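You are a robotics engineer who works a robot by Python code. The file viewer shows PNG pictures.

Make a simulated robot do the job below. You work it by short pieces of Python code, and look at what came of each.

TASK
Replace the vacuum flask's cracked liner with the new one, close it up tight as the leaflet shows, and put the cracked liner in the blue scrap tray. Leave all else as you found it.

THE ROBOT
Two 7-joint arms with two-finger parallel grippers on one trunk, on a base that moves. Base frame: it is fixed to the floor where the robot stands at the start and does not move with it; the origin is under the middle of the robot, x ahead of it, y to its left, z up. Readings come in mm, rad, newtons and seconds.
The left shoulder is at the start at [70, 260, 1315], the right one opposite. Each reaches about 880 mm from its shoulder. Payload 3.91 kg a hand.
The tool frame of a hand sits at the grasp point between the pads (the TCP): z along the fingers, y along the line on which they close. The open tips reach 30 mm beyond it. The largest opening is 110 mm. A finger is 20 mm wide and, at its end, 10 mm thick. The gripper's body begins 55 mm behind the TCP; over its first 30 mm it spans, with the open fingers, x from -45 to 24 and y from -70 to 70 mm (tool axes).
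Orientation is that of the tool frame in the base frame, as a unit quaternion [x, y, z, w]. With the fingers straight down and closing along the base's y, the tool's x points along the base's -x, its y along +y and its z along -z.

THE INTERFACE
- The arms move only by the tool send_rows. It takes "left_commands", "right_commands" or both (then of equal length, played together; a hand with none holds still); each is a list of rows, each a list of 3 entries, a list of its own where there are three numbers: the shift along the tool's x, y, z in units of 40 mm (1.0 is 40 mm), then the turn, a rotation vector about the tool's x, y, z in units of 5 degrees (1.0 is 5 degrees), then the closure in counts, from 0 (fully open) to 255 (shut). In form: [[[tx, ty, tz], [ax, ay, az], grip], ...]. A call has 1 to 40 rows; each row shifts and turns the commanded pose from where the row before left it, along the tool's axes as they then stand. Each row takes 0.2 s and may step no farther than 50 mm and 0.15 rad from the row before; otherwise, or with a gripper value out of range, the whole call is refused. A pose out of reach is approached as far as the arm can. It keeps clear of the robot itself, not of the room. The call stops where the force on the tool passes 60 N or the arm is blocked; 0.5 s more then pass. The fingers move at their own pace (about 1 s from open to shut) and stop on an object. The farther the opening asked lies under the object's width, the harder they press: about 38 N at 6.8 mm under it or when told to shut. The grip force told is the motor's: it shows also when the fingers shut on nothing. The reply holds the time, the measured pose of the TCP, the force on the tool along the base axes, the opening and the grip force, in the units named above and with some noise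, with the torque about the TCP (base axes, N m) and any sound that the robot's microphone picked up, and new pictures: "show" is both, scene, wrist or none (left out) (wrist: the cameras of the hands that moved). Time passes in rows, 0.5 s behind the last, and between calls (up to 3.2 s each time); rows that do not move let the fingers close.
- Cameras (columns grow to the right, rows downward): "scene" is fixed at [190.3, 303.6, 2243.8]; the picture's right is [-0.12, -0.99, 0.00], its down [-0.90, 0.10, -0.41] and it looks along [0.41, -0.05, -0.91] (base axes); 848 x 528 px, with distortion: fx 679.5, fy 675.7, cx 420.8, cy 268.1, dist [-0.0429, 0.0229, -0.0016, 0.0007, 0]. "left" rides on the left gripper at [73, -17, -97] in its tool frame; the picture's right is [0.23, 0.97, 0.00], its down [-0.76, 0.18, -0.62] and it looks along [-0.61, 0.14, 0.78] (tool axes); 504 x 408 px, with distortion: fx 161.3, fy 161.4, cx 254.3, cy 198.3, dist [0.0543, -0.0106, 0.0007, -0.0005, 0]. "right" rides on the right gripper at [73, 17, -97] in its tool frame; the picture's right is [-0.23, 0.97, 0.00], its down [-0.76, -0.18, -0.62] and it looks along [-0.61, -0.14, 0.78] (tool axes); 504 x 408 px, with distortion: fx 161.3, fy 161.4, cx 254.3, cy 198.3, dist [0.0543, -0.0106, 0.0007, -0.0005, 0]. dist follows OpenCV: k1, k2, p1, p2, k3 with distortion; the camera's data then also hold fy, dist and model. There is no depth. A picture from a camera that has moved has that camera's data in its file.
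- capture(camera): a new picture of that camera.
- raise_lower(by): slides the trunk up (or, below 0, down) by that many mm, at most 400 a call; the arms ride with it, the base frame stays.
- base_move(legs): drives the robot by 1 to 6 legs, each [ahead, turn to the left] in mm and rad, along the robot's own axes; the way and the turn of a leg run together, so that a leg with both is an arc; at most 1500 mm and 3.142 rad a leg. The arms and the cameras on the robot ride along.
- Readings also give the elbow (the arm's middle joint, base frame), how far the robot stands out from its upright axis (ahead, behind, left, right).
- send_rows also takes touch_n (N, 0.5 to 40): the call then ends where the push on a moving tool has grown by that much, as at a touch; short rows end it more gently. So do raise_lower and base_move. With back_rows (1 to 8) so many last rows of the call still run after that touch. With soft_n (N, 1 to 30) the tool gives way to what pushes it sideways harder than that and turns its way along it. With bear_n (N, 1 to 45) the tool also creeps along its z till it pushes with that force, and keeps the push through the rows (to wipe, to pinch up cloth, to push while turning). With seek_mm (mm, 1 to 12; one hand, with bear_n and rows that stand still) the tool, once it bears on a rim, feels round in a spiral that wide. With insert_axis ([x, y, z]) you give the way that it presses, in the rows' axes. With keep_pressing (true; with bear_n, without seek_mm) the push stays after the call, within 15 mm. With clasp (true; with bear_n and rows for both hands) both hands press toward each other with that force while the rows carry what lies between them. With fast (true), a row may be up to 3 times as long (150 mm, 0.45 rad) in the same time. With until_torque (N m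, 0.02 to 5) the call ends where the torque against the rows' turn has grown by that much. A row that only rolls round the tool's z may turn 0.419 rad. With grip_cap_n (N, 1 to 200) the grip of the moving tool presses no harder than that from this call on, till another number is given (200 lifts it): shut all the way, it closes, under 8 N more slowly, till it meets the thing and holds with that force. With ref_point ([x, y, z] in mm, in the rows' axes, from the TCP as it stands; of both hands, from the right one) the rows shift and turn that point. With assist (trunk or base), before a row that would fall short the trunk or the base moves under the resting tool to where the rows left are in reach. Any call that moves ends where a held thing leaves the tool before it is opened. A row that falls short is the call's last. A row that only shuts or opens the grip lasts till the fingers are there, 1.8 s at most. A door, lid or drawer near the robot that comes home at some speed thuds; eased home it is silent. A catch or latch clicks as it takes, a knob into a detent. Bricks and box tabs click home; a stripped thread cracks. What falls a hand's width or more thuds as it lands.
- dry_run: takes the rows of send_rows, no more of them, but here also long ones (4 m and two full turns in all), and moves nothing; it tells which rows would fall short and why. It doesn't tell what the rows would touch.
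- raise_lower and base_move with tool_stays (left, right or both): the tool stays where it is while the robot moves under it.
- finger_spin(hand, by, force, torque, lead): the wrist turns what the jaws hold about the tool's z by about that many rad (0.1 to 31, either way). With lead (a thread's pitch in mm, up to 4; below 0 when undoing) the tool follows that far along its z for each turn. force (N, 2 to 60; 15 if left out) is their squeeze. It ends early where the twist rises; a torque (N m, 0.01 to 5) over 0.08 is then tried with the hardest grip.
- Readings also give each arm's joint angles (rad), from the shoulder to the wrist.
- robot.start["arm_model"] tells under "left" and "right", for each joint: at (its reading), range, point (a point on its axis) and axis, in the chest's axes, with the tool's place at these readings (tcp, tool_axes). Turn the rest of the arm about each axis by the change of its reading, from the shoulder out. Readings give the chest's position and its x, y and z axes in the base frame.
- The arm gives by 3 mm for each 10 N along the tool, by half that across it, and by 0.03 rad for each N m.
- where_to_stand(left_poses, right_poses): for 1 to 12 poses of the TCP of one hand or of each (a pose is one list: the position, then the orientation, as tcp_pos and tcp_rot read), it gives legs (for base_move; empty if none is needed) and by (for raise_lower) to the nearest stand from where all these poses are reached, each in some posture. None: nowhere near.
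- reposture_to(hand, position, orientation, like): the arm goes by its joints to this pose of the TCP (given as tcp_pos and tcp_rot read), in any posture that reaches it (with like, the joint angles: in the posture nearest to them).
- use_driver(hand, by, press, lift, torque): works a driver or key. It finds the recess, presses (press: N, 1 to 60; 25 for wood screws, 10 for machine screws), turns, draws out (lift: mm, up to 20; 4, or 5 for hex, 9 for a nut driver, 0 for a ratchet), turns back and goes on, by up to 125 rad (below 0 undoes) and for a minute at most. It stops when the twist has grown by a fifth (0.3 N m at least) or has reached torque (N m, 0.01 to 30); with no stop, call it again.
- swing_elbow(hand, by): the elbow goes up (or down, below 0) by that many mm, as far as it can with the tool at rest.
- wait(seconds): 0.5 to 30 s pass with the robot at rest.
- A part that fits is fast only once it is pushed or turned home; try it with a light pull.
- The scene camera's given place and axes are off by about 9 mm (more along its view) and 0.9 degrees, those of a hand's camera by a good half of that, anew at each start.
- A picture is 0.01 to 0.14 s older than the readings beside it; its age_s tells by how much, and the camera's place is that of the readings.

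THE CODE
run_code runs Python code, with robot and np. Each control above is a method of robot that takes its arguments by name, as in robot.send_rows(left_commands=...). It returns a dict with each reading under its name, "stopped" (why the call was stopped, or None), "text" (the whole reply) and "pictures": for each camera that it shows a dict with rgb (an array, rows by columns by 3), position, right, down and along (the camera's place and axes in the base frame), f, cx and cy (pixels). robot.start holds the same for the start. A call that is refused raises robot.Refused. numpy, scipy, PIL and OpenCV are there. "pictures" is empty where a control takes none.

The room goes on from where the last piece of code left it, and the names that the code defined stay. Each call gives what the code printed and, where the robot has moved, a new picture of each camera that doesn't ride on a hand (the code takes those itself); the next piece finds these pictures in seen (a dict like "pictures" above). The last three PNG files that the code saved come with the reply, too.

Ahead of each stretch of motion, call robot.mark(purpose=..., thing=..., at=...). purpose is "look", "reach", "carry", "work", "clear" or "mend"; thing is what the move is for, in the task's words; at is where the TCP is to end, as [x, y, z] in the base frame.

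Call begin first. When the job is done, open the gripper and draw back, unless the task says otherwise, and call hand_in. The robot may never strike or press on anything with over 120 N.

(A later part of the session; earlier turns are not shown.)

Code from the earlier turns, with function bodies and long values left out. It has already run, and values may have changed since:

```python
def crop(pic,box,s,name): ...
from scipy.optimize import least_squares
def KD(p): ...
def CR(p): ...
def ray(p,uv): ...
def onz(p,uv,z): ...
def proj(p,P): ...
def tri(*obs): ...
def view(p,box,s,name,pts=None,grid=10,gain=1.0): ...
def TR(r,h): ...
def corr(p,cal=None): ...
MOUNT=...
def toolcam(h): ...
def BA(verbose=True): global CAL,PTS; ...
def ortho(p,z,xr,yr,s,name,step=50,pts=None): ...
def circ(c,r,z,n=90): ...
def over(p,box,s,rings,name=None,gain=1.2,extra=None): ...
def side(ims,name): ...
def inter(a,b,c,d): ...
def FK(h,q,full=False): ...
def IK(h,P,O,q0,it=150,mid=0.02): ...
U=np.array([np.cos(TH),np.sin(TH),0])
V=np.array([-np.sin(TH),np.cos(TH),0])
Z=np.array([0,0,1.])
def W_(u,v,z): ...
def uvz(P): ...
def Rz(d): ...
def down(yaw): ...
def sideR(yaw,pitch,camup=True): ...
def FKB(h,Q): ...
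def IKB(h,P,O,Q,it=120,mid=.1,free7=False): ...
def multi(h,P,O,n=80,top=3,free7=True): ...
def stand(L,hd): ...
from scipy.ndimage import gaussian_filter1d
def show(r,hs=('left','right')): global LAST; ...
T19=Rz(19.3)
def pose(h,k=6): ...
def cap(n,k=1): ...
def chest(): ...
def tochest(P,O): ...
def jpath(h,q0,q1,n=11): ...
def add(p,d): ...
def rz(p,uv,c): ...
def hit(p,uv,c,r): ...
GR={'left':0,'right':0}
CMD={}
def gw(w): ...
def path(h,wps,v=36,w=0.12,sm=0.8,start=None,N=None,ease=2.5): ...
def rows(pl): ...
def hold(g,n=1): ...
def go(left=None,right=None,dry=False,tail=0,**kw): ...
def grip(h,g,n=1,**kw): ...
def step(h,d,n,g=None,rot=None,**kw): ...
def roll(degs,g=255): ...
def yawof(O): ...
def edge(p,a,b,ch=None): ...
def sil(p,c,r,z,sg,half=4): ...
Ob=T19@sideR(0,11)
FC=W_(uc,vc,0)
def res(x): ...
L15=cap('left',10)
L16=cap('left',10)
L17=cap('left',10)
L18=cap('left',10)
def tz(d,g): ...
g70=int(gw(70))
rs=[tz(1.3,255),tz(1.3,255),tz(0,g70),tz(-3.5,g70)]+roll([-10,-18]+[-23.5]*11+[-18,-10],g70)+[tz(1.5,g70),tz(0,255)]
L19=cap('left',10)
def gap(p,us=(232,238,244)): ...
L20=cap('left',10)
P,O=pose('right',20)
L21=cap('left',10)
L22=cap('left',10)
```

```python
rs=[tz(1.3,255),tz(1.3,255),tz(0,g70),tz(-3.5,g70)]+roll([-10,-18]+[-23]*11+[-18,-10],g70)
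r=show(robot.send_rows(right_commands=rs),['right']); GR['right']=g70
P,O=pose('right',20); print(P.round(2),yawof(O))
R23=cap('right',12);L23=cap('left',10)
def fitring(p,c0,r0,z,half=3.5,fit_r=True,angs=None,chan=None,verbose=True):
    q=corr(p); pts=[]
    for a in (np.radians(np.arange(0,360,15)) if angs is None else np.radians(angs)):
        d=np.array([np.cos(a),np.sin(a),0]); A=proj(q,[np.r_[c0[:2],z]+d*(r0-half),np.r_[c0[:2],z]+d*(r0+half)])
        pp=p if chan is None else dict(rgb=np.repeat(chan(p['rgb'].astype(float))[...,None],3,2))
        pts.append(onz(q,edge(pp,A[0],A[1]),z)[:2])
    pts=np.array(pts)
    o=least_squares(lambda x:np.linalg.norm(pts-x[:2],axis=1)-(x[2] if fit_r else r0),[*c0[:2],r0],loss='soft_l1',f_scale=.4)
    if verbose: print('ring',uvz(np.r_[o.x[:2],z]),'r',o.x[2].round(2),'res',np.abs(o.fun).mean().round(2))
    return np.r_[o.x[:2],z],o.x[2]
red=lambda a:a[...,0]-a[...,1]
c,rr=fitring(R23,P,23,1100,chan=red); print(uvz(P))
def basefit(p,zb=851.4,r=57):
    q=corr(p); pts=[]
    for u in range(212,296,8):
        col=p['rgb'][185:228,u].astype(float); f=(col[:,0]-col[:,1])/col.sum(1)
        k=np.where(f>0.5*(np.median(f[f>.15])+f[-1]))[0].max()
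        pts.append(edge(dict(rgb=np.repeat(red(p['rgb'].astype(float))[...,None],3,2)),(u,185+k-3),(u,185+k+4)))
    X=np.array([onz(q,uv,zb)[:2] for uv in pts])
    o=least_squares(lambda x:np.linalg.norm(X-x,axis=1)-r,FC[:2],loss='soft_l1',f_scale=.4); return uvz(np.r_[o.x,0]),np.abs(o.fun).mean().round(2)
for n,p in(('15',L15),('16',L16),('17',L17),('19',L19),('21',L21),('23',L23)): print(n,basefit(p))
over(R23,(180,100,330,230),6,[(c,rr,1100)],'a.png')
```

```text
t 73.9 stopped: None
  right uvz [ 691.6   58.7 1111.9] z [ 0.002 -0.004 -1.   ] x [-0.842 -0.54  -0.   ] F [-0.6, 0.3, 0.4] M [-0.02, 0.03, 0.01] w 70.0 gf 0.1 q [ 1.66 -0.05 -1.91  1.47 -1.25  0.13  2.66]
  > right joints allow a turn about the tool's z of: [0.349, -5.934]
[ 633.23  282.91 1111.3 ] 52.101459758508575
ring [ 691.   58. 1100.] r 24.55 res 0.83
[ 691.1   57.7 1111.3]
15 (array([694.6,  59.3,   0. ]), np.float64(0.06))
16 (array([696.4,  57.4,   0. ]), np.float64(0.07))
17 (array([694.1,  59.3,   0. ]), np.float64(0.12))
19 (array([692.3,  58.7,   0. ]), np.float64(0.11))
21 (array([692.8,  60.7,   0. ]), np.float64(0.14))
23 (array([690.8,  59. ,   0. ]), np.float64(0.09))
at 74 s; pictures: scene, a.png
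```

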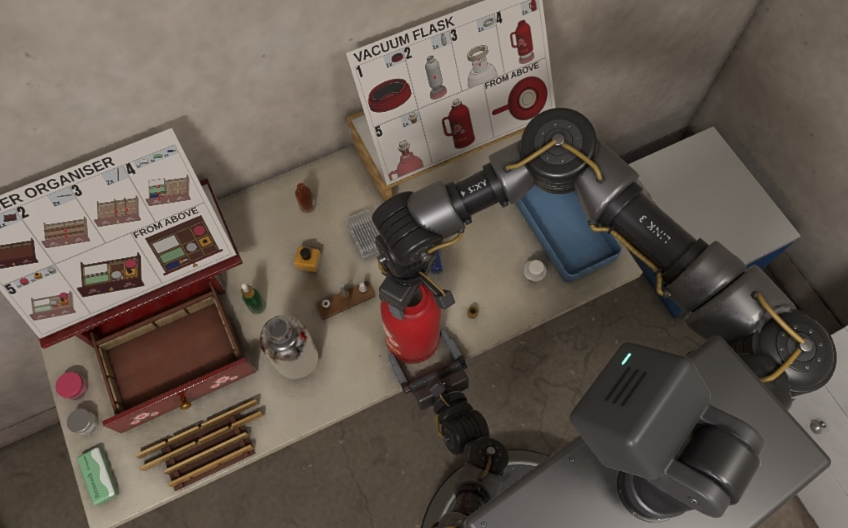

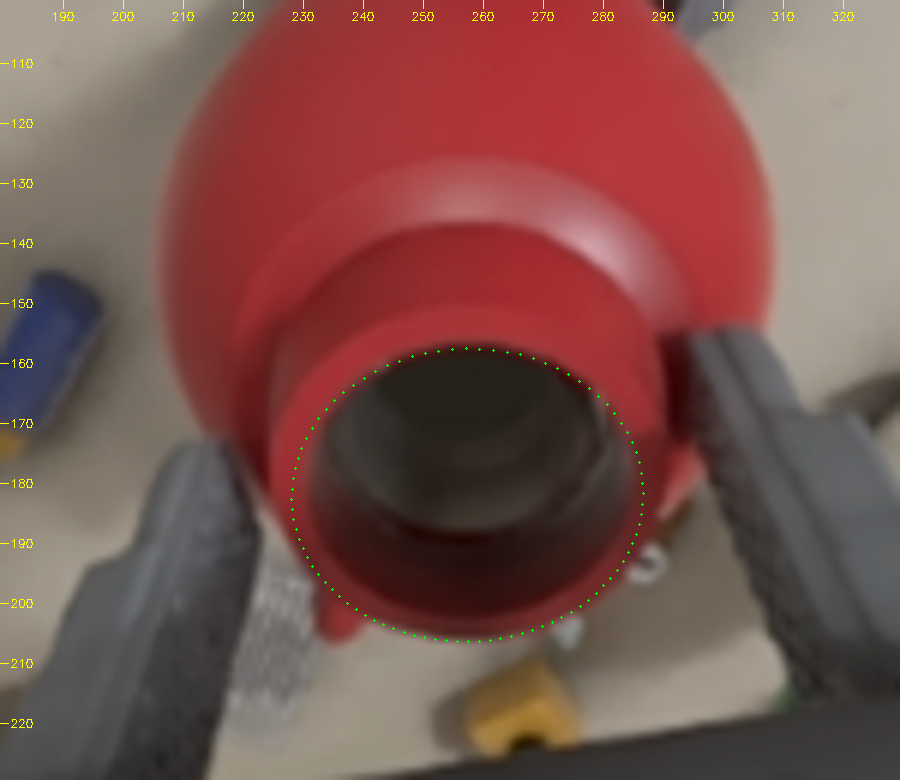

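```python
d=O.T@(-1.0*U-0.3*V-1.5*Z)/40
r=show(robot.send_rows(right_commands=[[d.tolist(),[0,0,0],g70],tz(0,255)]),['right']); GR['right']=255
r=show(robot.send_rows(right_commands=hold(255,2)+roll([6,12,18,18,18,14,10,4]),bear_n=12,keep_pressing=True,until_torque=1.0))
P,O=pose('right',20); print(P.round(2),yawof(O))
L24=cap('left',10); print(gap(L24),basefit(L24))
side([view(L23,(170,120,340,230),4.5,None,gain=1.2),view(L24,(170,120,340,230),4.5,None,gain=1.2)],'a.png')
```

```text
t 75.1 stopped: None
  right uvz [ 690.3   58.8 1110.7] z [ 0.004 -0.003 -1.   ] x [-0.84  -0.543 -0.002] F [-0.8, 0.9, -0.4] M [0.01, 0.0, 0.02] w 60.1 gf 37.9 q [ 1.66 -0.04 -1.9   1.47 -1.24  0.12  2.67]
  > right joints allow a turn about the tool's z of: [0.349, -5.934]
t 77.6 stopped: None
  left uvz [638.9  57.4 866.8] z [ 0.982  0.003 -0.191] x [ 0.191 -0.004  0.982] F [-0.3, 0.5, -0.5] M [-0.01, 0.03, 0.03] w 110.0 gf 0.1 q [ 0.02 -0.06 -1.    1.09  0.85  0.1  -2.84]
  right uvz [ 689.1   58.9 1111.7] z [ 0.006 -0.002 -1.   ] x [ 0.68  -0.733  0.005] F [-1.9, -0.6, 12.4] M [0.16, -0.06, -0.12] w 60.1 gf 37.2 q [ 1.78 -0.1  -2.11  1.52 -1.02  0.23  1.02]
  > right joints allow a turn about the tool's z of: [2.094, -4.189]
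[ 631.39  281.38 1112.73] 152.13884980012512
(array([8.9, 2.8, 8.1]), 6.6) (array([691. ,  57.7,   0. ]), np.float64(0.09))
at 78 s; pictures: scene, a.png
```

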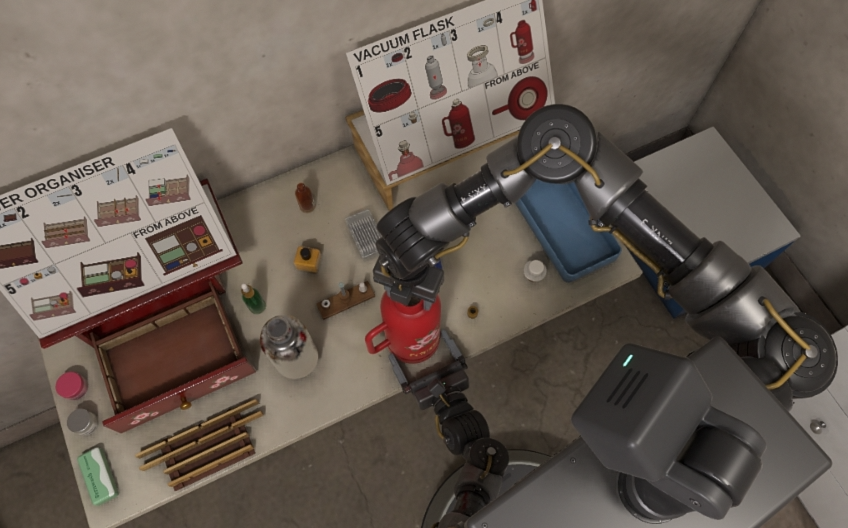

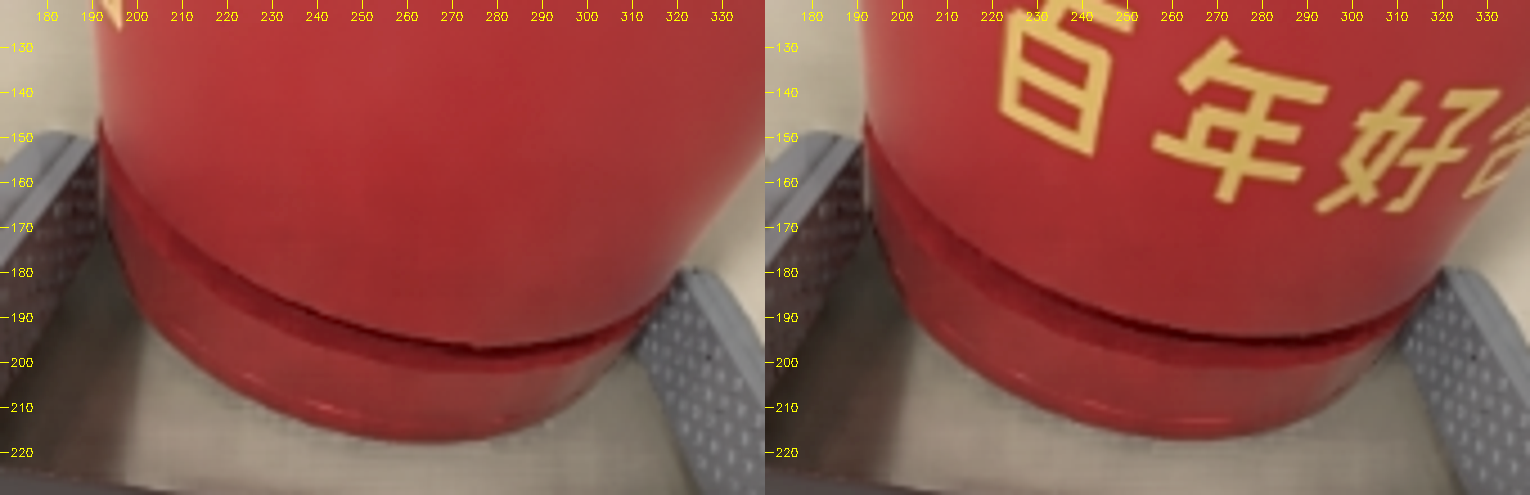

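```python
r=show(robot.send_rows(right_commands=roll([6,12,18,20,20,16,12,6]),bear_n=12,keep_pressing=True,until_torque=1.0))
P,O=pose('right',20); print(P.round(2),yawof(O))
L25=cap('left',10); print(gap(L25),basefit(L25))
side([view(L24,(200,170,320,225),6.5,None,gain=1.5),view(L25,(200,170,320,225),6.5,None,gain=1.5)],'a.png')
```

```text
t 79.7 stopped: None
  left uvz [639.   57.7 866.9] z [ 0.982  0.006 -0.189] x [ 0.189 -0.003  0.982] F [-0.4, -0.9, -0.9] M [0.03, 0.0, 0.02] w 110.0 gf 0.1 q [ 0.02 -0.06 -1.    1.09  0.85  0.1  -2.84]
  right uvz [ 689.    57.2 1111.6] z [-0.004  0.005 -1.   ] x [0.462 0.887 0.002] F [0.3, -0.2, 11.8] M [-0.02, 0.28, -0.12] w 60.1 gf 37.9 q [ 1.93 -0.19 -2.38  1.57 -0.68  0.35 -0.74]
  > right joints allow a turn about the tool's z of: [4.014, -2.269]
[ 632.36  281.48 1113.68] -98.23224926719699
(array([ 9.4,  4. , 10. ]), 7.8) (array([691.2,  57.9,   0. ]), np.float64(0.16))
at 80 s; pictures: scene, a.png
```

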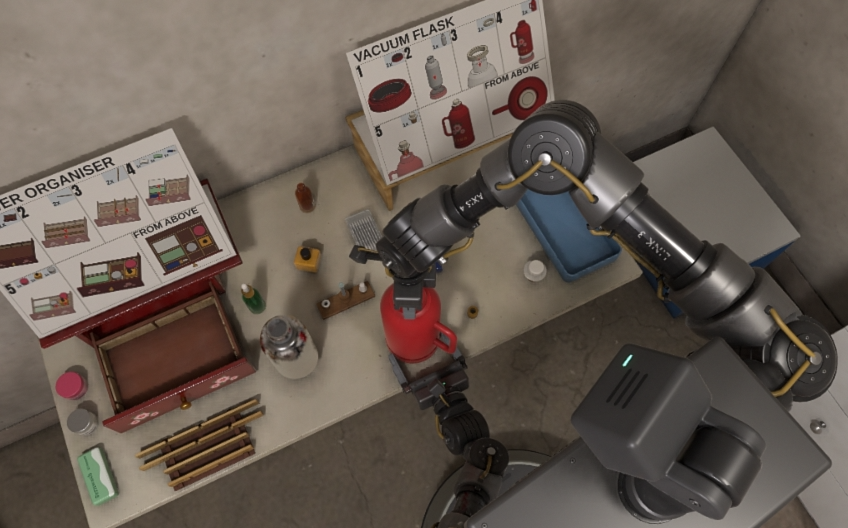

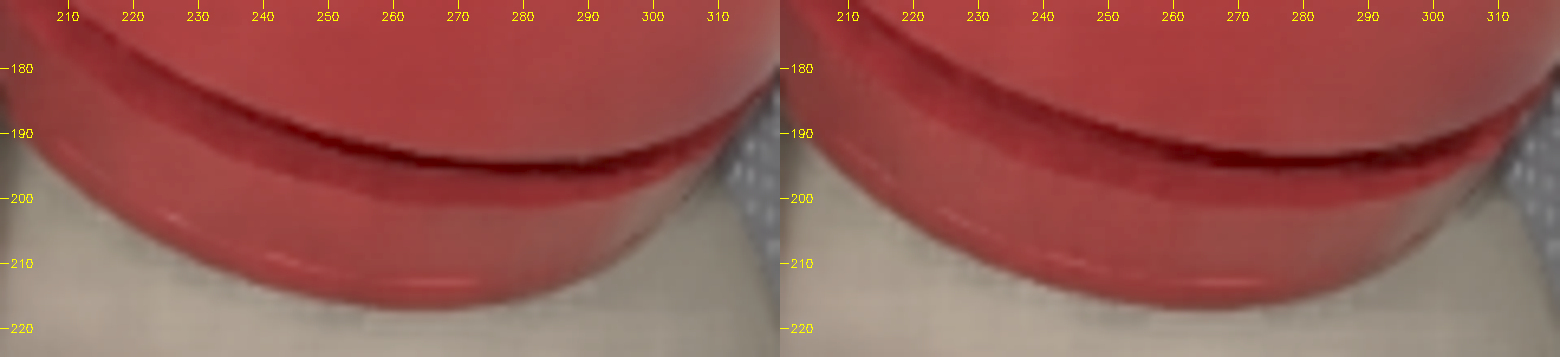

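```python
r=show(robot.send_rows(right_commands=[tz(-2.2,255)]*3+hold(255,4)),['right'])
print(pose('right',20)[0].round(2))
L26=cap('left',10); print(gap(L26),basefit(L26))
side([view(L25,(200,170,320,225),6.5,None,gain=1.5),view(L26,(200,170,320,225),6.5,None,gain=1.5)],'a.png')
```

```text
t 81.2 stopped: None
  right uvz [ 690.9   57.7 1114.1] z [-0.004  0.    -1.   ] x [ 0.452  0.892 -0.002] F [-0.6, 0.3, -2.2] M [-0.1, 0.2, -0.01] w 60.1 gf 37.4 q [ 1.9  -0.16 -2.31  1.56 -0.78  0.33 -0.79]
  > right joints allow a turn about the tool's z of: [4.014, -2.269]
[ 631.98  281.69 1112.66]
(array([10.8, 10.9, 10.9]), 10.87) (array([693.5,  57.2,   0. ]), np.float64(0.1))
at 81 s; pictures: scene, a.png
```

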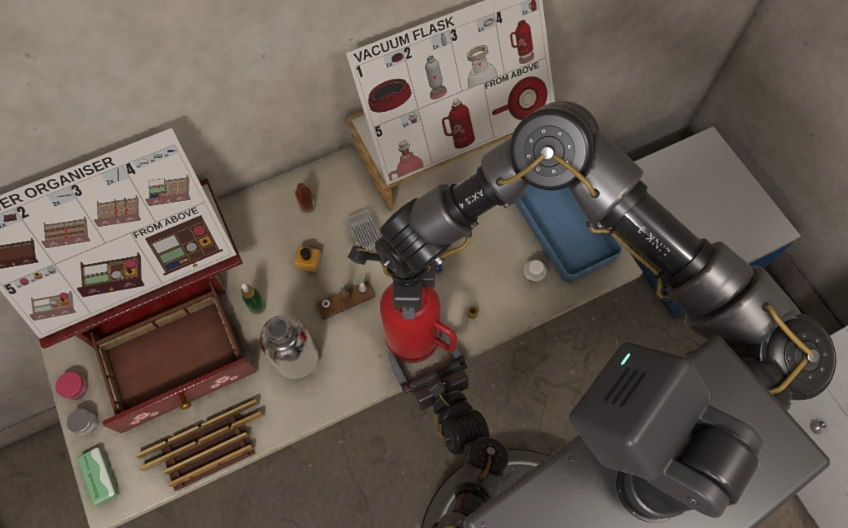

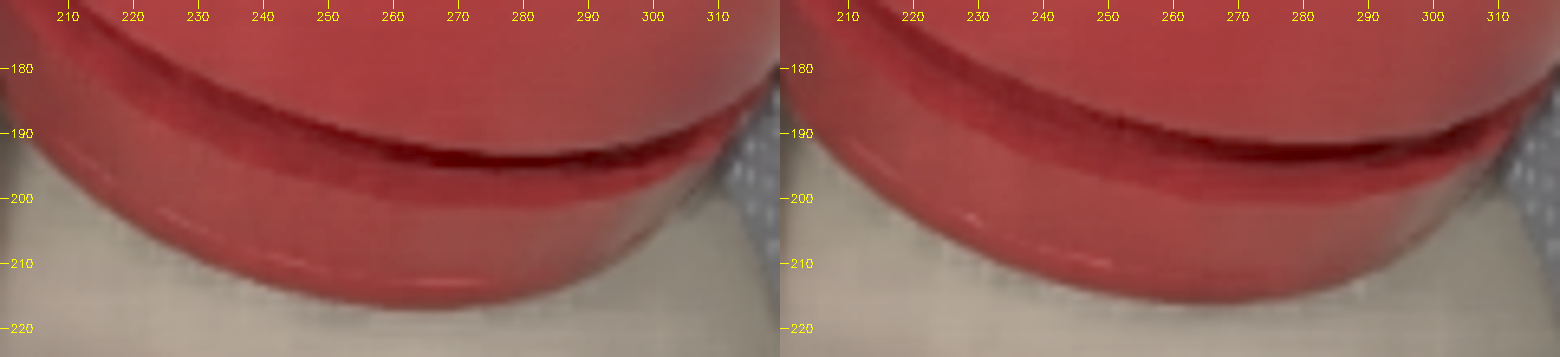

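```python
SHELL_OFF=pose('right',20)
robot.mark(purpose='carry',thing="flask's shell",at=(SHELL_OFF[0]+Z*30).round().tolist())
r=show(robot.send_rows(right_commands=[tz(d,255) for d in(-1.5,-2.5,-3,-4,-5,-5,-5,-4)],touch_n=3),['right'])
L27=cap('left',10);R27=cap('right',8)
side([view(L27,(150,60,360,240),4.5,None,gain=1.2),view(R27,(210,120,310,220),6,None,gain=1.8)],'a.png')
```

```text
t 83.2 stopped: None
  right uvz [ 689.8   57.9 1145.4] z [ 0.003 -0.001 -1.   ] x [0.453 0.892 0.   ] F [-0.3, 0.2, -2.0] M [0.04, -0.02, -0.03] w 60.1 gf 37.6 q [ 1.9  -0.11 -2.17  1.57 -0.94  0.32 -0.84]
  > right joints allow a turn about the tool's z of: [4.014, -2.269]
at 83 s; pictures: scene, a.png
```

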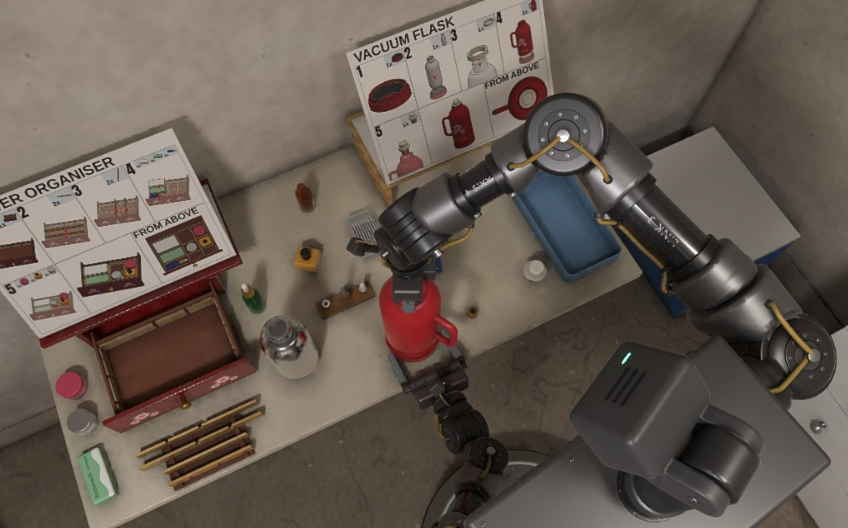

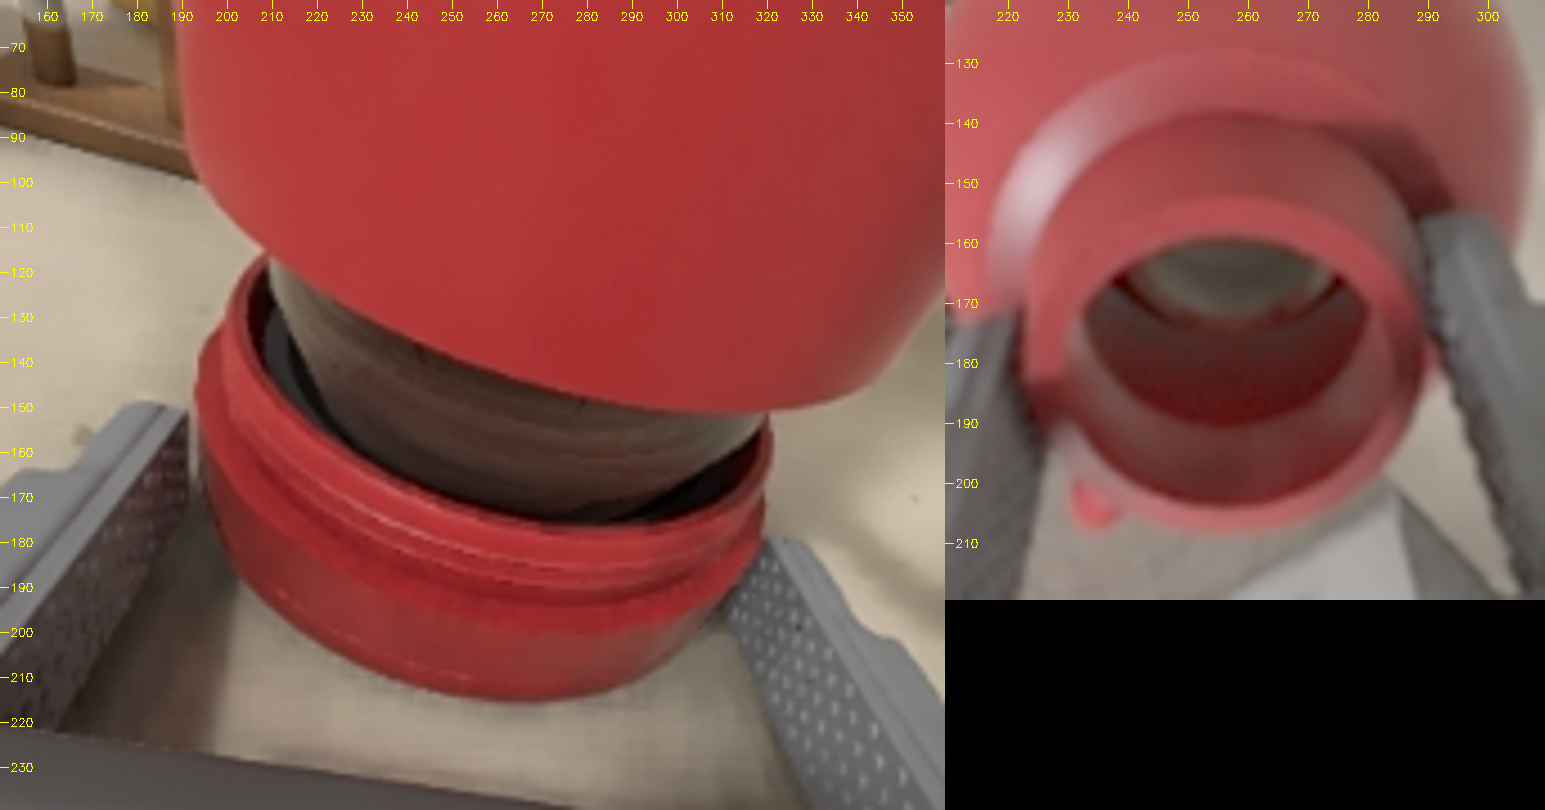

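```python
CMD.clear()
P,O=pose('right',20); Y=yawof(O); print(uvz(P),Y)
SH=W_(868,-203,0)
robot.mark(purpose='carry',thing="flask's shell",at=(SH+Z*1097).round().tolist())
top=np.r_[P[:2],1362]
pr=path('right',[(np.r_[P[:2],1200],down(Y),255,22),(top,down(Y),255,30),(W_(740,-60,1358),down(Y),255,32),(SH+Z*1250,down(Y),255,32),(SH+Z*1097,down(Y),255,26)],start=(P,O))
pl=path('left',[(W_(628,58.5,900),Ob,0,20),(W_(625,58.5,998),T19@sideR(-8,9),0,20)])
pl=[pl[0]]*10+pl
go(left=pl,right=pr,dry=True)
c,A=chest()
for n,PP,OO in(('park',W_(750,-110,995),T19@sideR(-45,9)),('park2',W_(750,-110,995),T19@sideR(-30,9)),('new',W_(748,295,990),T19@sideR(5,9))):
    print(n,[(round(m,2),q.round(2)) for m,q,e in multi('left',*tochest(PP,OO))])
r=go(left=pl,right=pr)
L28=cap('left',10);S28=cap('scene',10)
view(L28,(130,0,400,240),5,'a.png',gain=1.1); view(S28,(365,270,455,375),8,'b.png',gain=1.2)
```

```text
[ 690.2   56.1 1144.6] -97.76538585233476
27 rows; every row is in reach
park [(np.float64(0.43), array([ 0.68,  0.03, -1.56,  1.17,  0.36, -0.11, -2.35])), (np.float64(0.31), array([ 0.36, -0.09, -0.84,  1.18, -0.14, -0.06, -2.94]))]
park2 [(np.float64(0.35), array([ 0.62, -0.06, -1.62,  1.14,  0.64, -0.33, -2.41]))]
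new [(np.float64(0.83), array([ 0.22,  0.44, -0.86,  1.55,  0.64, -0.29, -2.66])), (np.float64(0.45), array([ 0.01,  0.05, -0.14,  1.59,  0.07, -0.17, -3.09]))]
t 89.7 stopped: None
  left uvz [625.7  58.2 996.9] z [ 0.978 -0.136 -0.158] x [ 0.157 -0.018  0.987] F [0.2, 0.7, 0.0] M [0.0, -0.02, 0.01] w 110.0 gf 0.1 q [ 0.14  0.22 -1.35  1.73  1.03 -0.31 -3.01]
  right uvz [ 867.  -199.5 1094.7] z [-0.007 -0.005 -1.   ] x [ 0.454  0.891 -0.007] F [0.4, 0.1, -2.8] M [0.02, 0.0, -0.02] w 60.1 gf 38.1 q [ 1.69  0.33 -2.2   1.09 -1.09  0.36 -1.72]
  > left joints allow a turn about the tool's z of: [0.0, -5.236]
  > right joints allow a turn about the tool's z of: [4.887, -1.396]
   err left [ 0.7 -0.3 -1.1] [-0.22  0.1   0.12]
   err right [-1.   3.5 -2.3] [-0.28  0.38  0.06]
at 90 s; pictures: scene, a.png, b.png
```

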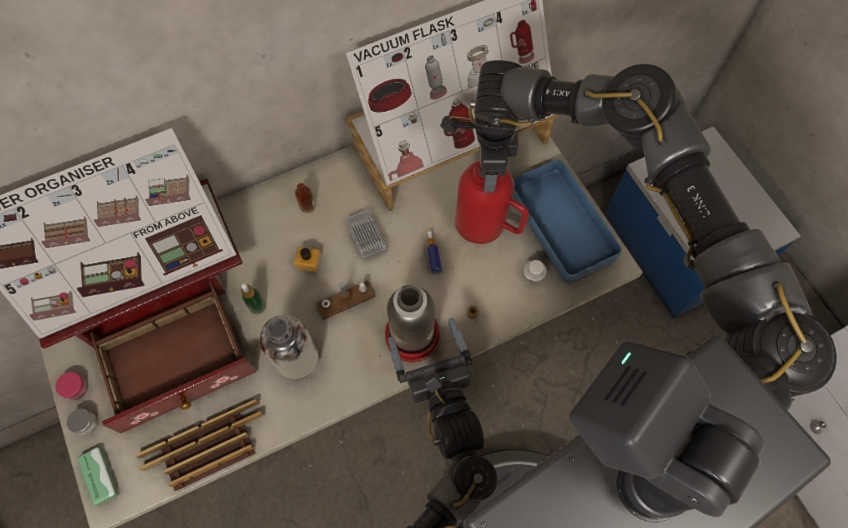

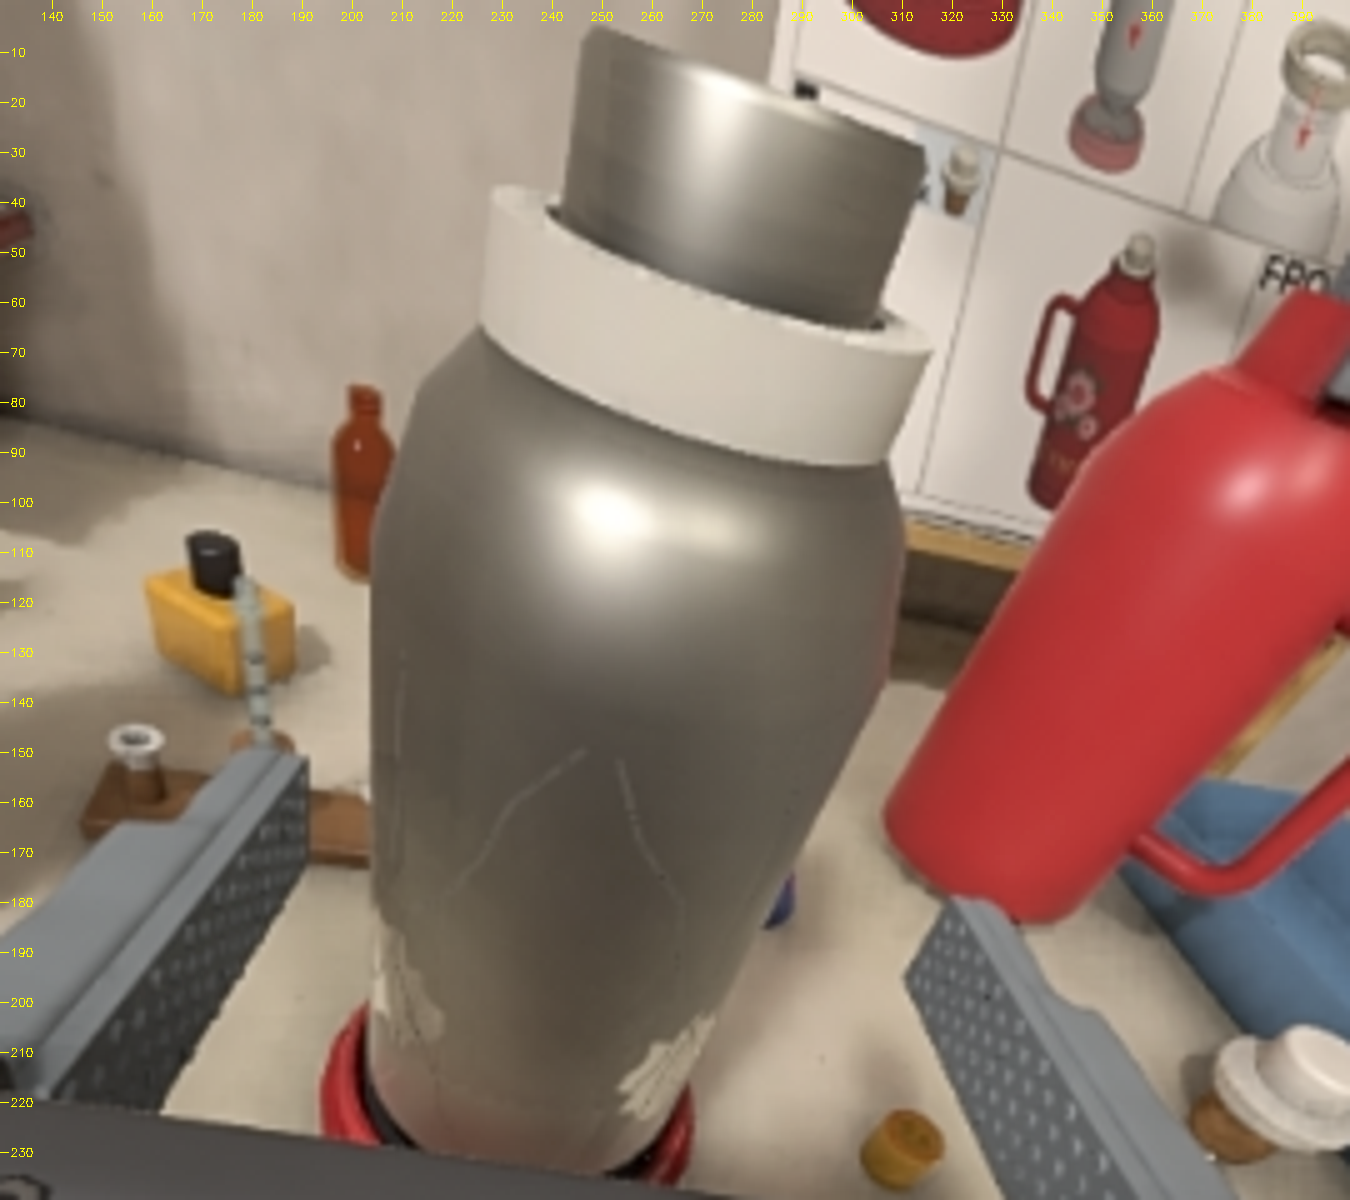

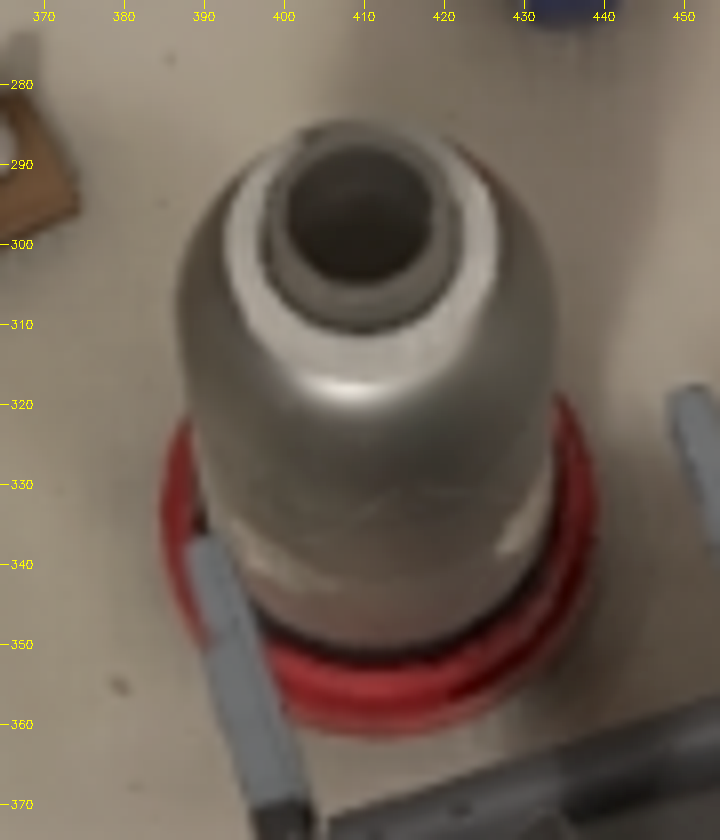

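```python
r=step('right',[0,0,-18],9,touch_n=3)
c=W_(691,58,0)[:2]
for uv in[(246.3,8),(249,4.6),(314,28),(315,33),(242.7,38),(306,61),(228,37.5),(225.8,64.5),(316,70),(307.5,91),(213.3,76),(204.2,106),(310.5,110),(307,135.5),(203.7,150),(203.8,190),(290,168),(273,203)]: print(uv,rz(L28,uv,c).round(1))
print('ring top',hit(L28,(265,61.5),c,31).round(1),'ring bottom',hit(L28,(260,84),c,31).round(1),'neck top',hit(L28,(280,16.5),c,21).round(1))
print([uvz(onz(corr(S28),(409.4,296.2),z)) for z in(1080,1085,1090)])
```

```text
t 91.9 stopped: stopped in row 9 (right hand): the force on the tool changed by as much as was asked; the commanded pose now lies on the row's line, as far along as the tool got
  right uvz [ 868.1 -200.8 1083.1] z [-0.007 -0.005 -1.   ] x [ 0.454  0.891 -0.007] F [0.4, 0.7, -1.9] M [0.0, -0.03, -0.01] w 60.1 gf 37.8 q [ 1.67  0.33 -2.2   1.07 -1.07  0.36 -1.72]
  > right joints allow a turn about the tool's z of: [4.887, -1.396]
  > stopped in row 9 (right hand): the force on the tool changed by as much as was asked; the commanded pose now lies on the row's line, as far along as the tool got
(246.3, 8) [  22.1 1083.3]
(249, 4.6) [  20.9 1084.8]
(314, 28) [  19.  1085.1]
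(315, 33) [  20.6 1083.4]
(242.7, 38) [  22.1 1071.2]
(306, 61) [  21.3 1070.8]
(228, 37.5) [  31.  1069.4]
(225.8, 64.5) [  31.2 1056.4]
(316, 70) [  29.6 1068.5]
(307.5, 91) [  29.8 1056.6]
(213.3, 76) [  39.1 1048.8]
(204.2, 106) [  45.2 1029.2]
(310.5, 110) [  37.4 1046.9]
(307, 135.5) [  43.7 1029.8]
(203.7, 150) [ 45.8 990.4]
(203.8, 190) [ 45.6 935.1]
(290, 168) [ 43.2 995.6]
(273, 203) [ 43.7 941.2]
ring top [ 602.   283.8 1067.8] ring bottom [ 602.   283.9 1057.5] neck top [ 612.   282.6 1084.6]
[array([ 694.3,   55.1, 1080. ]), array([ 692.5,   55.9, 1085. ]), array([ 690.7,   56.6, 1090. ])]
at 92 s; pictures: scene
```

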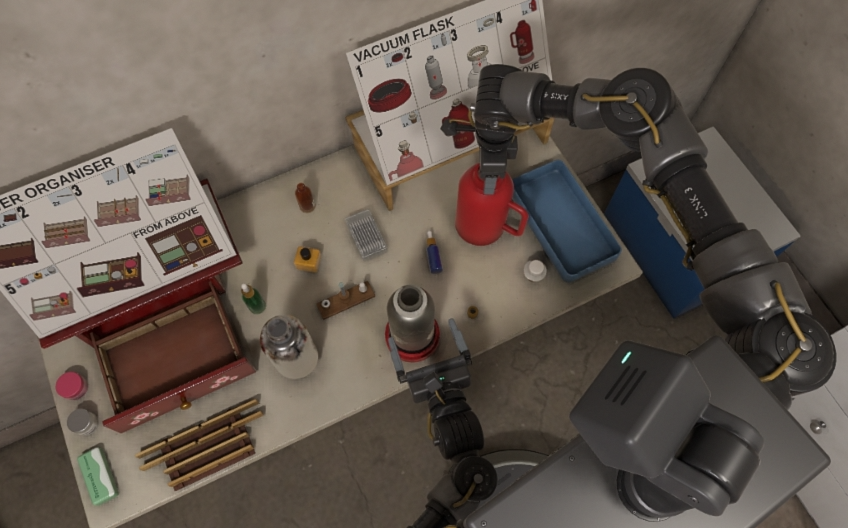

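```python
robot.mark(purpose='clear',thing="flask's shell",at=W_(868,-201,1140).round().tolist())
r=show(robot.send_rows(right_commands=[tz(.8,255),tz(0,gw(76))]),['right']); GR['right']=gw(76)
SHP=pose('right',20); print(SHP[0],yawof(SHP[1]))
LC=W_(692,58.8,0); RC=W_(691.5,57.3,0)
Og=T19@sideR(-14,9)
robot.mark(purpose='reach',thing="seal ring and cracked liner",at=(RC+Z*1128).round().tolist())
pr=path('right',[(SHP[0]+Z*62,down(-100),gw(76),22),(W_(790,-90,1165),down(-130),gw(76)),(RC+Z*1155,down(-159),gw(76),30),(RC+Z*1128,down(-160.7),gw(76),14)],w=.13)
pl=path('left',[(W_(658,64,991),T19@sideR(-11,9),0),(LC+Z*986-Og[:,2]*4,Og,0)],v=10)
go(left=pl,right=pr,dry=True)
r=go(left=pl,right=pr)
L29=cap('left',8);R29=cap('right',12)
rings=[(RC,30.4,1069),(RC,21.5,1084),(RC,44.5,1029)]
side([over(L29,(100,0,430,240),3,[(LC,30.4,1069),(LC,30.4,1056.5),(LC,21.5,1084),(LC,44.5,1029)]),over(R29,(195,100,320,210),6.5,rings)],'a.png')
```

```text
t 92.8 stopped: None
  right uvz [ 868.  -201.3 1081.9] z [-0.007 -0.005 -1.   ] x [ 0.454  0.891 -0.007] F [0.3, -0.2, 0.3] M [0.04, -0.02, 0.02] w 76.5 gf 0.0 q [ 1.66  0.33 -2.21  1.07 -1.07  0.36 -1.72]
  > right joints allow a turn about the tool's z of: [4.887, -1.396]
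[ 887.60671073   95.80066148 1081.19171608] -97.75673926599393
17 rows; every row is in reach
t 96.6 stopped: None
  left uvz [687.   60.4 984.3] z [ 0.959 -0.237 -0.156] x [ 0.152 -0.032  0.988] F [-0.5, -0.2, -0.4] M [-0.02, 0.0, -0.03] w 110.0 gf 0.0 q [ 0.28  0.25 -1.31  1.59  0.81 -0.32 -2.8 ]
  right uvz [ 688.7   58.9 1129.4] z [ 0.009  0.007 -1.   ] x [1.    0.005 0.009] F [-0.1, -0.3, 0.6] M [-0.03, -0.03, 0.04] w 76.5 gf 0.0 q [ 1.72 -0.04 -1.93  1.52 -1.21  0.16  0.13]
  > left joints allow a turn about the tool's z of: [0.698, -4.189]
  > right joints allow a turn about the tool's z of: [2.967, -3.491]
   err left [-1.2  0.7 -2.3] [-0.31  0.02  0.17]
   err right [-2.8  1.6  1.4] [ 0.38 -0.53  0.28]
at 97 s; pictures: scene, a.png
```

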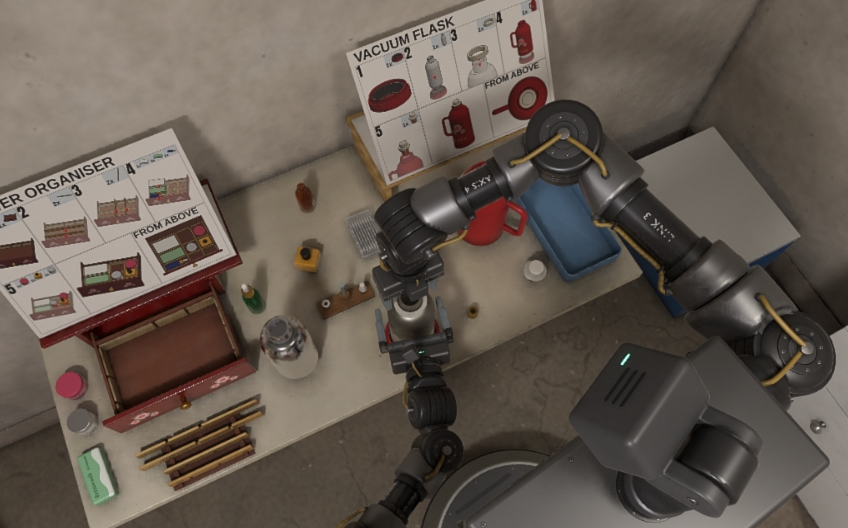

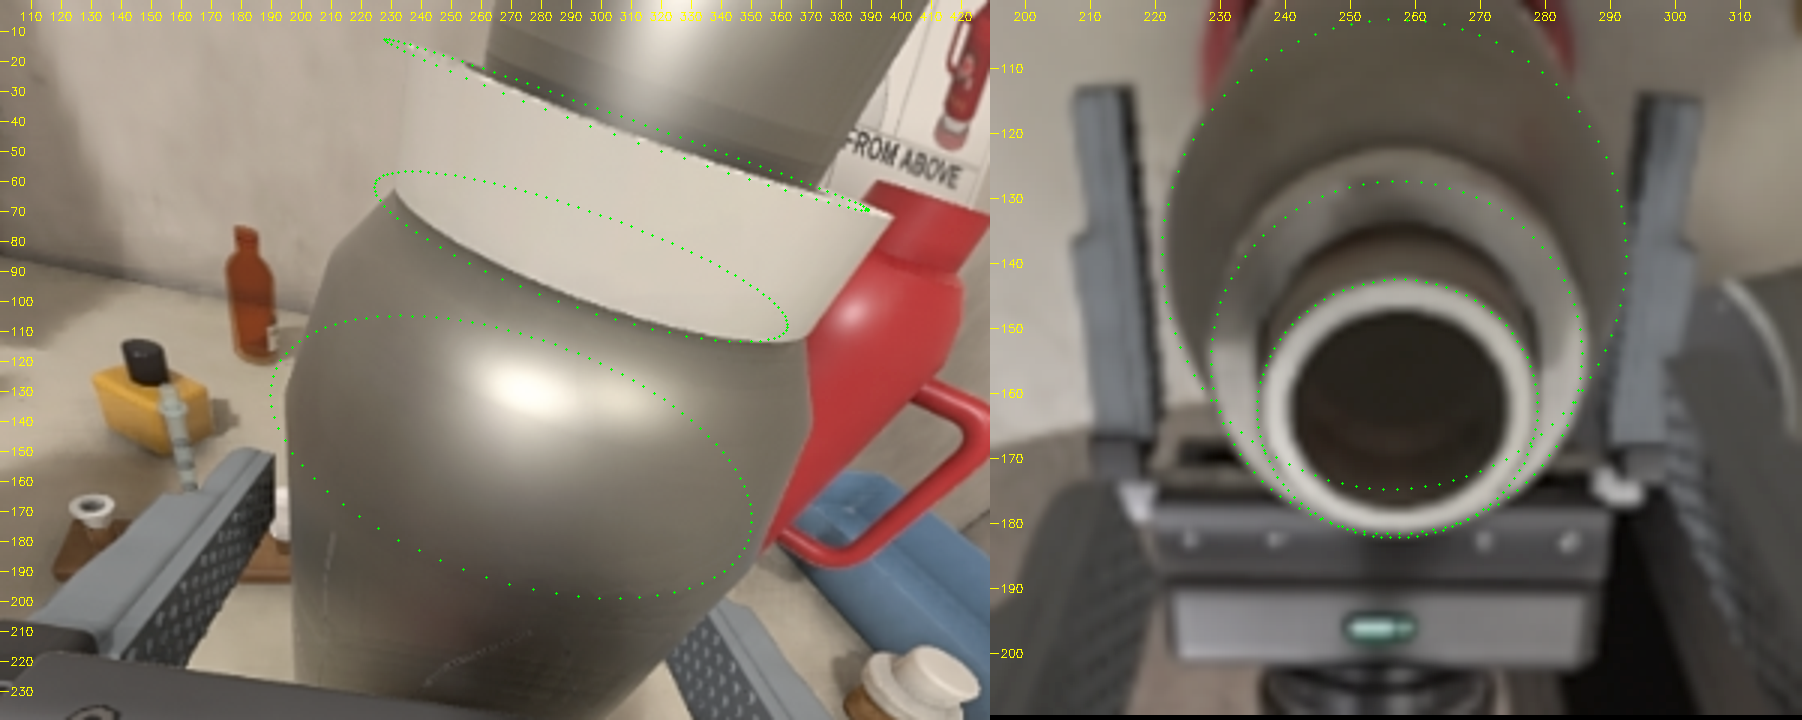

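```python
def axisfit(p,uvs,r,c0):
    o=least_squares(lambda x:[rz(p,uv,x)[0]-rr for uv,rr in zip(uvs,r)],c0[:2]); return np.r_[o.x,0],o.fun.round(1)
cl,f=axisfit(L29,[(195.3,140),(196.3,180),(197.5,210),(353,185),(333,208),(231,62),(368,112)],[44.5]*5+[30.4]*2,LC)
def campose(p):
    h=p['cam']; M=MOUNT[h][1].T; u,s,vt=np.linalg.svd(M); O=CR(p)@(u@vt).T; return p['position']-O@MOUNT[h][0],O
Pl,Ol=campose(L29); dl=Ol.T@(cl+Z*Pl[2]-Pl); print(uvz(cl),f,dl.round(1))
cr,_=fitring(R29,RC,21,1084.5,half=2.5); Pr,Or=campose(R29); print(uvz(cr-Pr))
robot.mark(purpose='reach',thing="seal ring and cracked liner",at=(RC+Z*1088.5).round().tolist())
pr=path('right',[(np.r_[cr[:2],1088.5],down(-160.7),gw(72))],start=(Pr,Or),v=12)
pl=path('left',[(Pl+Ol[:,1]*dl[1],Ol,gw(100))],start=(Pl,Ol),N=len(pr)-1)
r=go(left=pl,right=pr)
r=show(robot.send_rows(left_commands=hold(255),right_commands=hold(255),grip_cap_n=14)); GR.update(left=255,right=255)
L30=cap('left',8);R30=cap('right',12)
side([view(L30,(100,0,430,240),3,None),view(R30,(195,110,320,220),6.5,None)],'a.png')
```

```text
[690.4  56.6   0. ] [-0.2  0.2  0.1 -0.3  0.4 -0.2 -0.1] [0.8 2.2 5.1]
ring [ 692.    56.8 1084.5] r 20.87 res 0.35
[  2.3  -1.5 -45. ]
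t 98.7 stopped: None
  left uvz [686.6  57.  985.8] z [ 0.959 -0.237 -0.156] x [ 0.152 -0.032  0.988] F [-0.1, 0.5, -0.7] M [0.01, 0.01, -0.01] w 100.0 gf 0.1 q [ 0.28  0.24 -1.31  1.59  0.81 -0.32 -2.8 ]
  right uvz [ 692.7   59.2 1088.6] z [-0.006 -0.001 -1.   ] x [ 1.    -0.005 -0.006] F [1.0, 0.1, 0.0] M [-0.04, 0.01, 0.0] w 72.1 gf 0.1 q [ 1.65 -0.06 -1.97  1.44 -1.18  0.13  0.1 ]
  > left joints allow a turn about the tool's z of: [0.698, -4.014]
  > right joints allow a turn about the tool's z of: [2.967, -3.316]
   err left [ 1.2 -0.8 -1.3] [ 0.01  0.08 -0.02]
   err right [0.7 2.3 0.1] [-0.06  0.36 -0.3 ]
t 100.5 stopped: None
  left uvz [686.1  59.5 985.1] z [ 0.958 -0.242 -0.154] x [ 0.151 -0.032  0.988] F [-0.7, 0.5, 0.1] M [0.07, -0.03, -0.01] w 90.8 gf 11.2 q [ 0.28  0.24 -1.31  1.59  0.81 -0.32 -2.8 ]
  right uvz [ 692.4   59.3 1088.6] z [-0.005 -0.003 -1.   ] x [ 1.    -0.003 -0.005] F [-0.5, -0.1, 0.5] M [0.03, 0.01, -0.02] w 59.9 gf 11.5 q [ 1.65 -0.06 -1.97  1.44 -1.18  0.13  0.09]
  > left joints allow a turn about the tool's z of: [0.698, -4.014]
  > right joints allow a turn about the tool's z of: [2.967, -3.316]
at 100 s; pictures: scene, a.png
```

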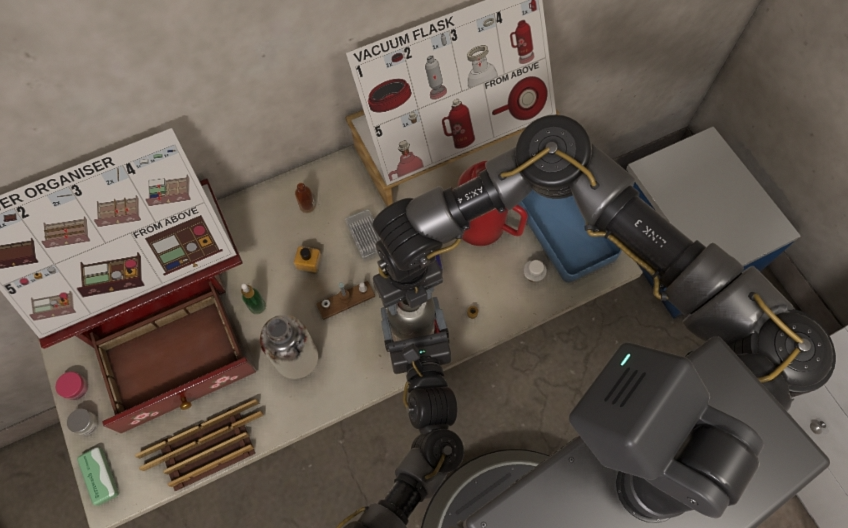

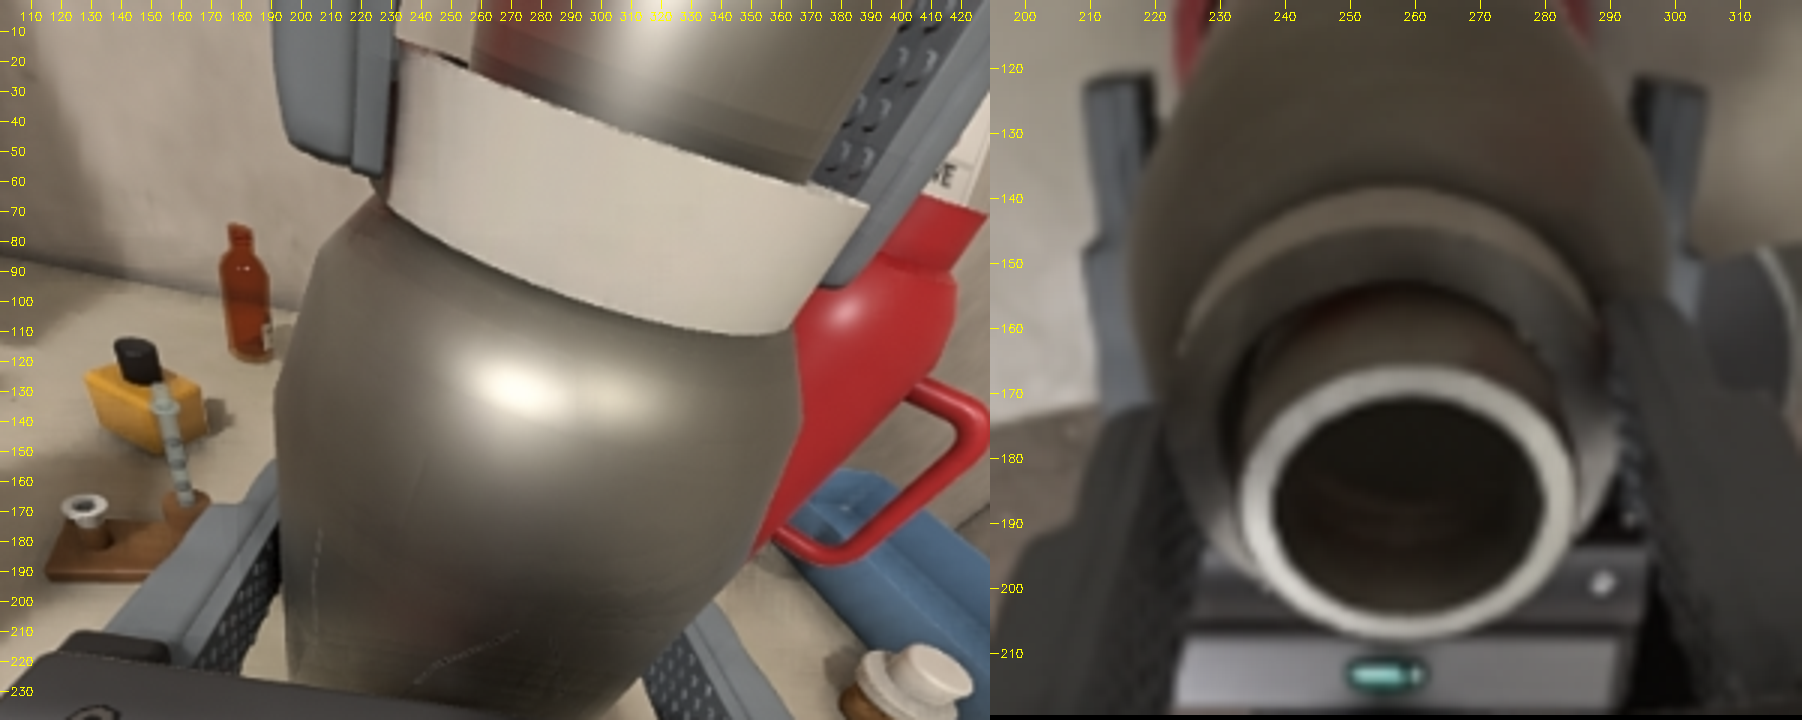

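```python
RING0=pose('right',20); LIN0=pose('left',20); print(uvz(RING0[0]),uvz(LIN0[0]))
robot.mark(purpose='carry',thing="seal ring",at=(RC+Z*1205).round().tolist())
r=show(robot.send_rows(right_commands=[tz(d,255) for d in(-2,-3,-4,-5,-5,-5,-5,-5)],touch_n=8)); CMD.pop('right',None)
L31=cap('left',6);R31=cap('right',8)
side([view(L31,(100,0,430,240),3,None),view(R31,(195,110,320,220),6.5,None)],'a.png')
```

```text
[ 692.3   57.7 1088. ] [686.7  57.9 986.7]
t 102.8 stopped: None
  left uvz [686.1  59.4 985.1] z [ 0.959 -0.237 -0.156] x [ 0.152 -0.032  0.988] F [0.3, -0.9, 0.7] M [0.03, 0.04, 0.0] w 90.8 gf 11.3 q [ 0.28  0.24 -1.31  1.59  0.81 -0.32 -2.8 ]
  right uvz [ 692.4   57.2 1123.9] z [-0.005 -0.003 -1.   ] x [ 1.    -0.003 -0.005] F [0.8, 0.8, -0.4] M [0.01, 0.0, -0.01] w 59.9 gf 11.5 q [ 1.71 -0.04 -1.93  1.48 -1.22  0.17  0.11]
  > right joints allow a turn about the tool's z of: [2.967, -3.491]
at 103 s; pictures: scene, a.png
```

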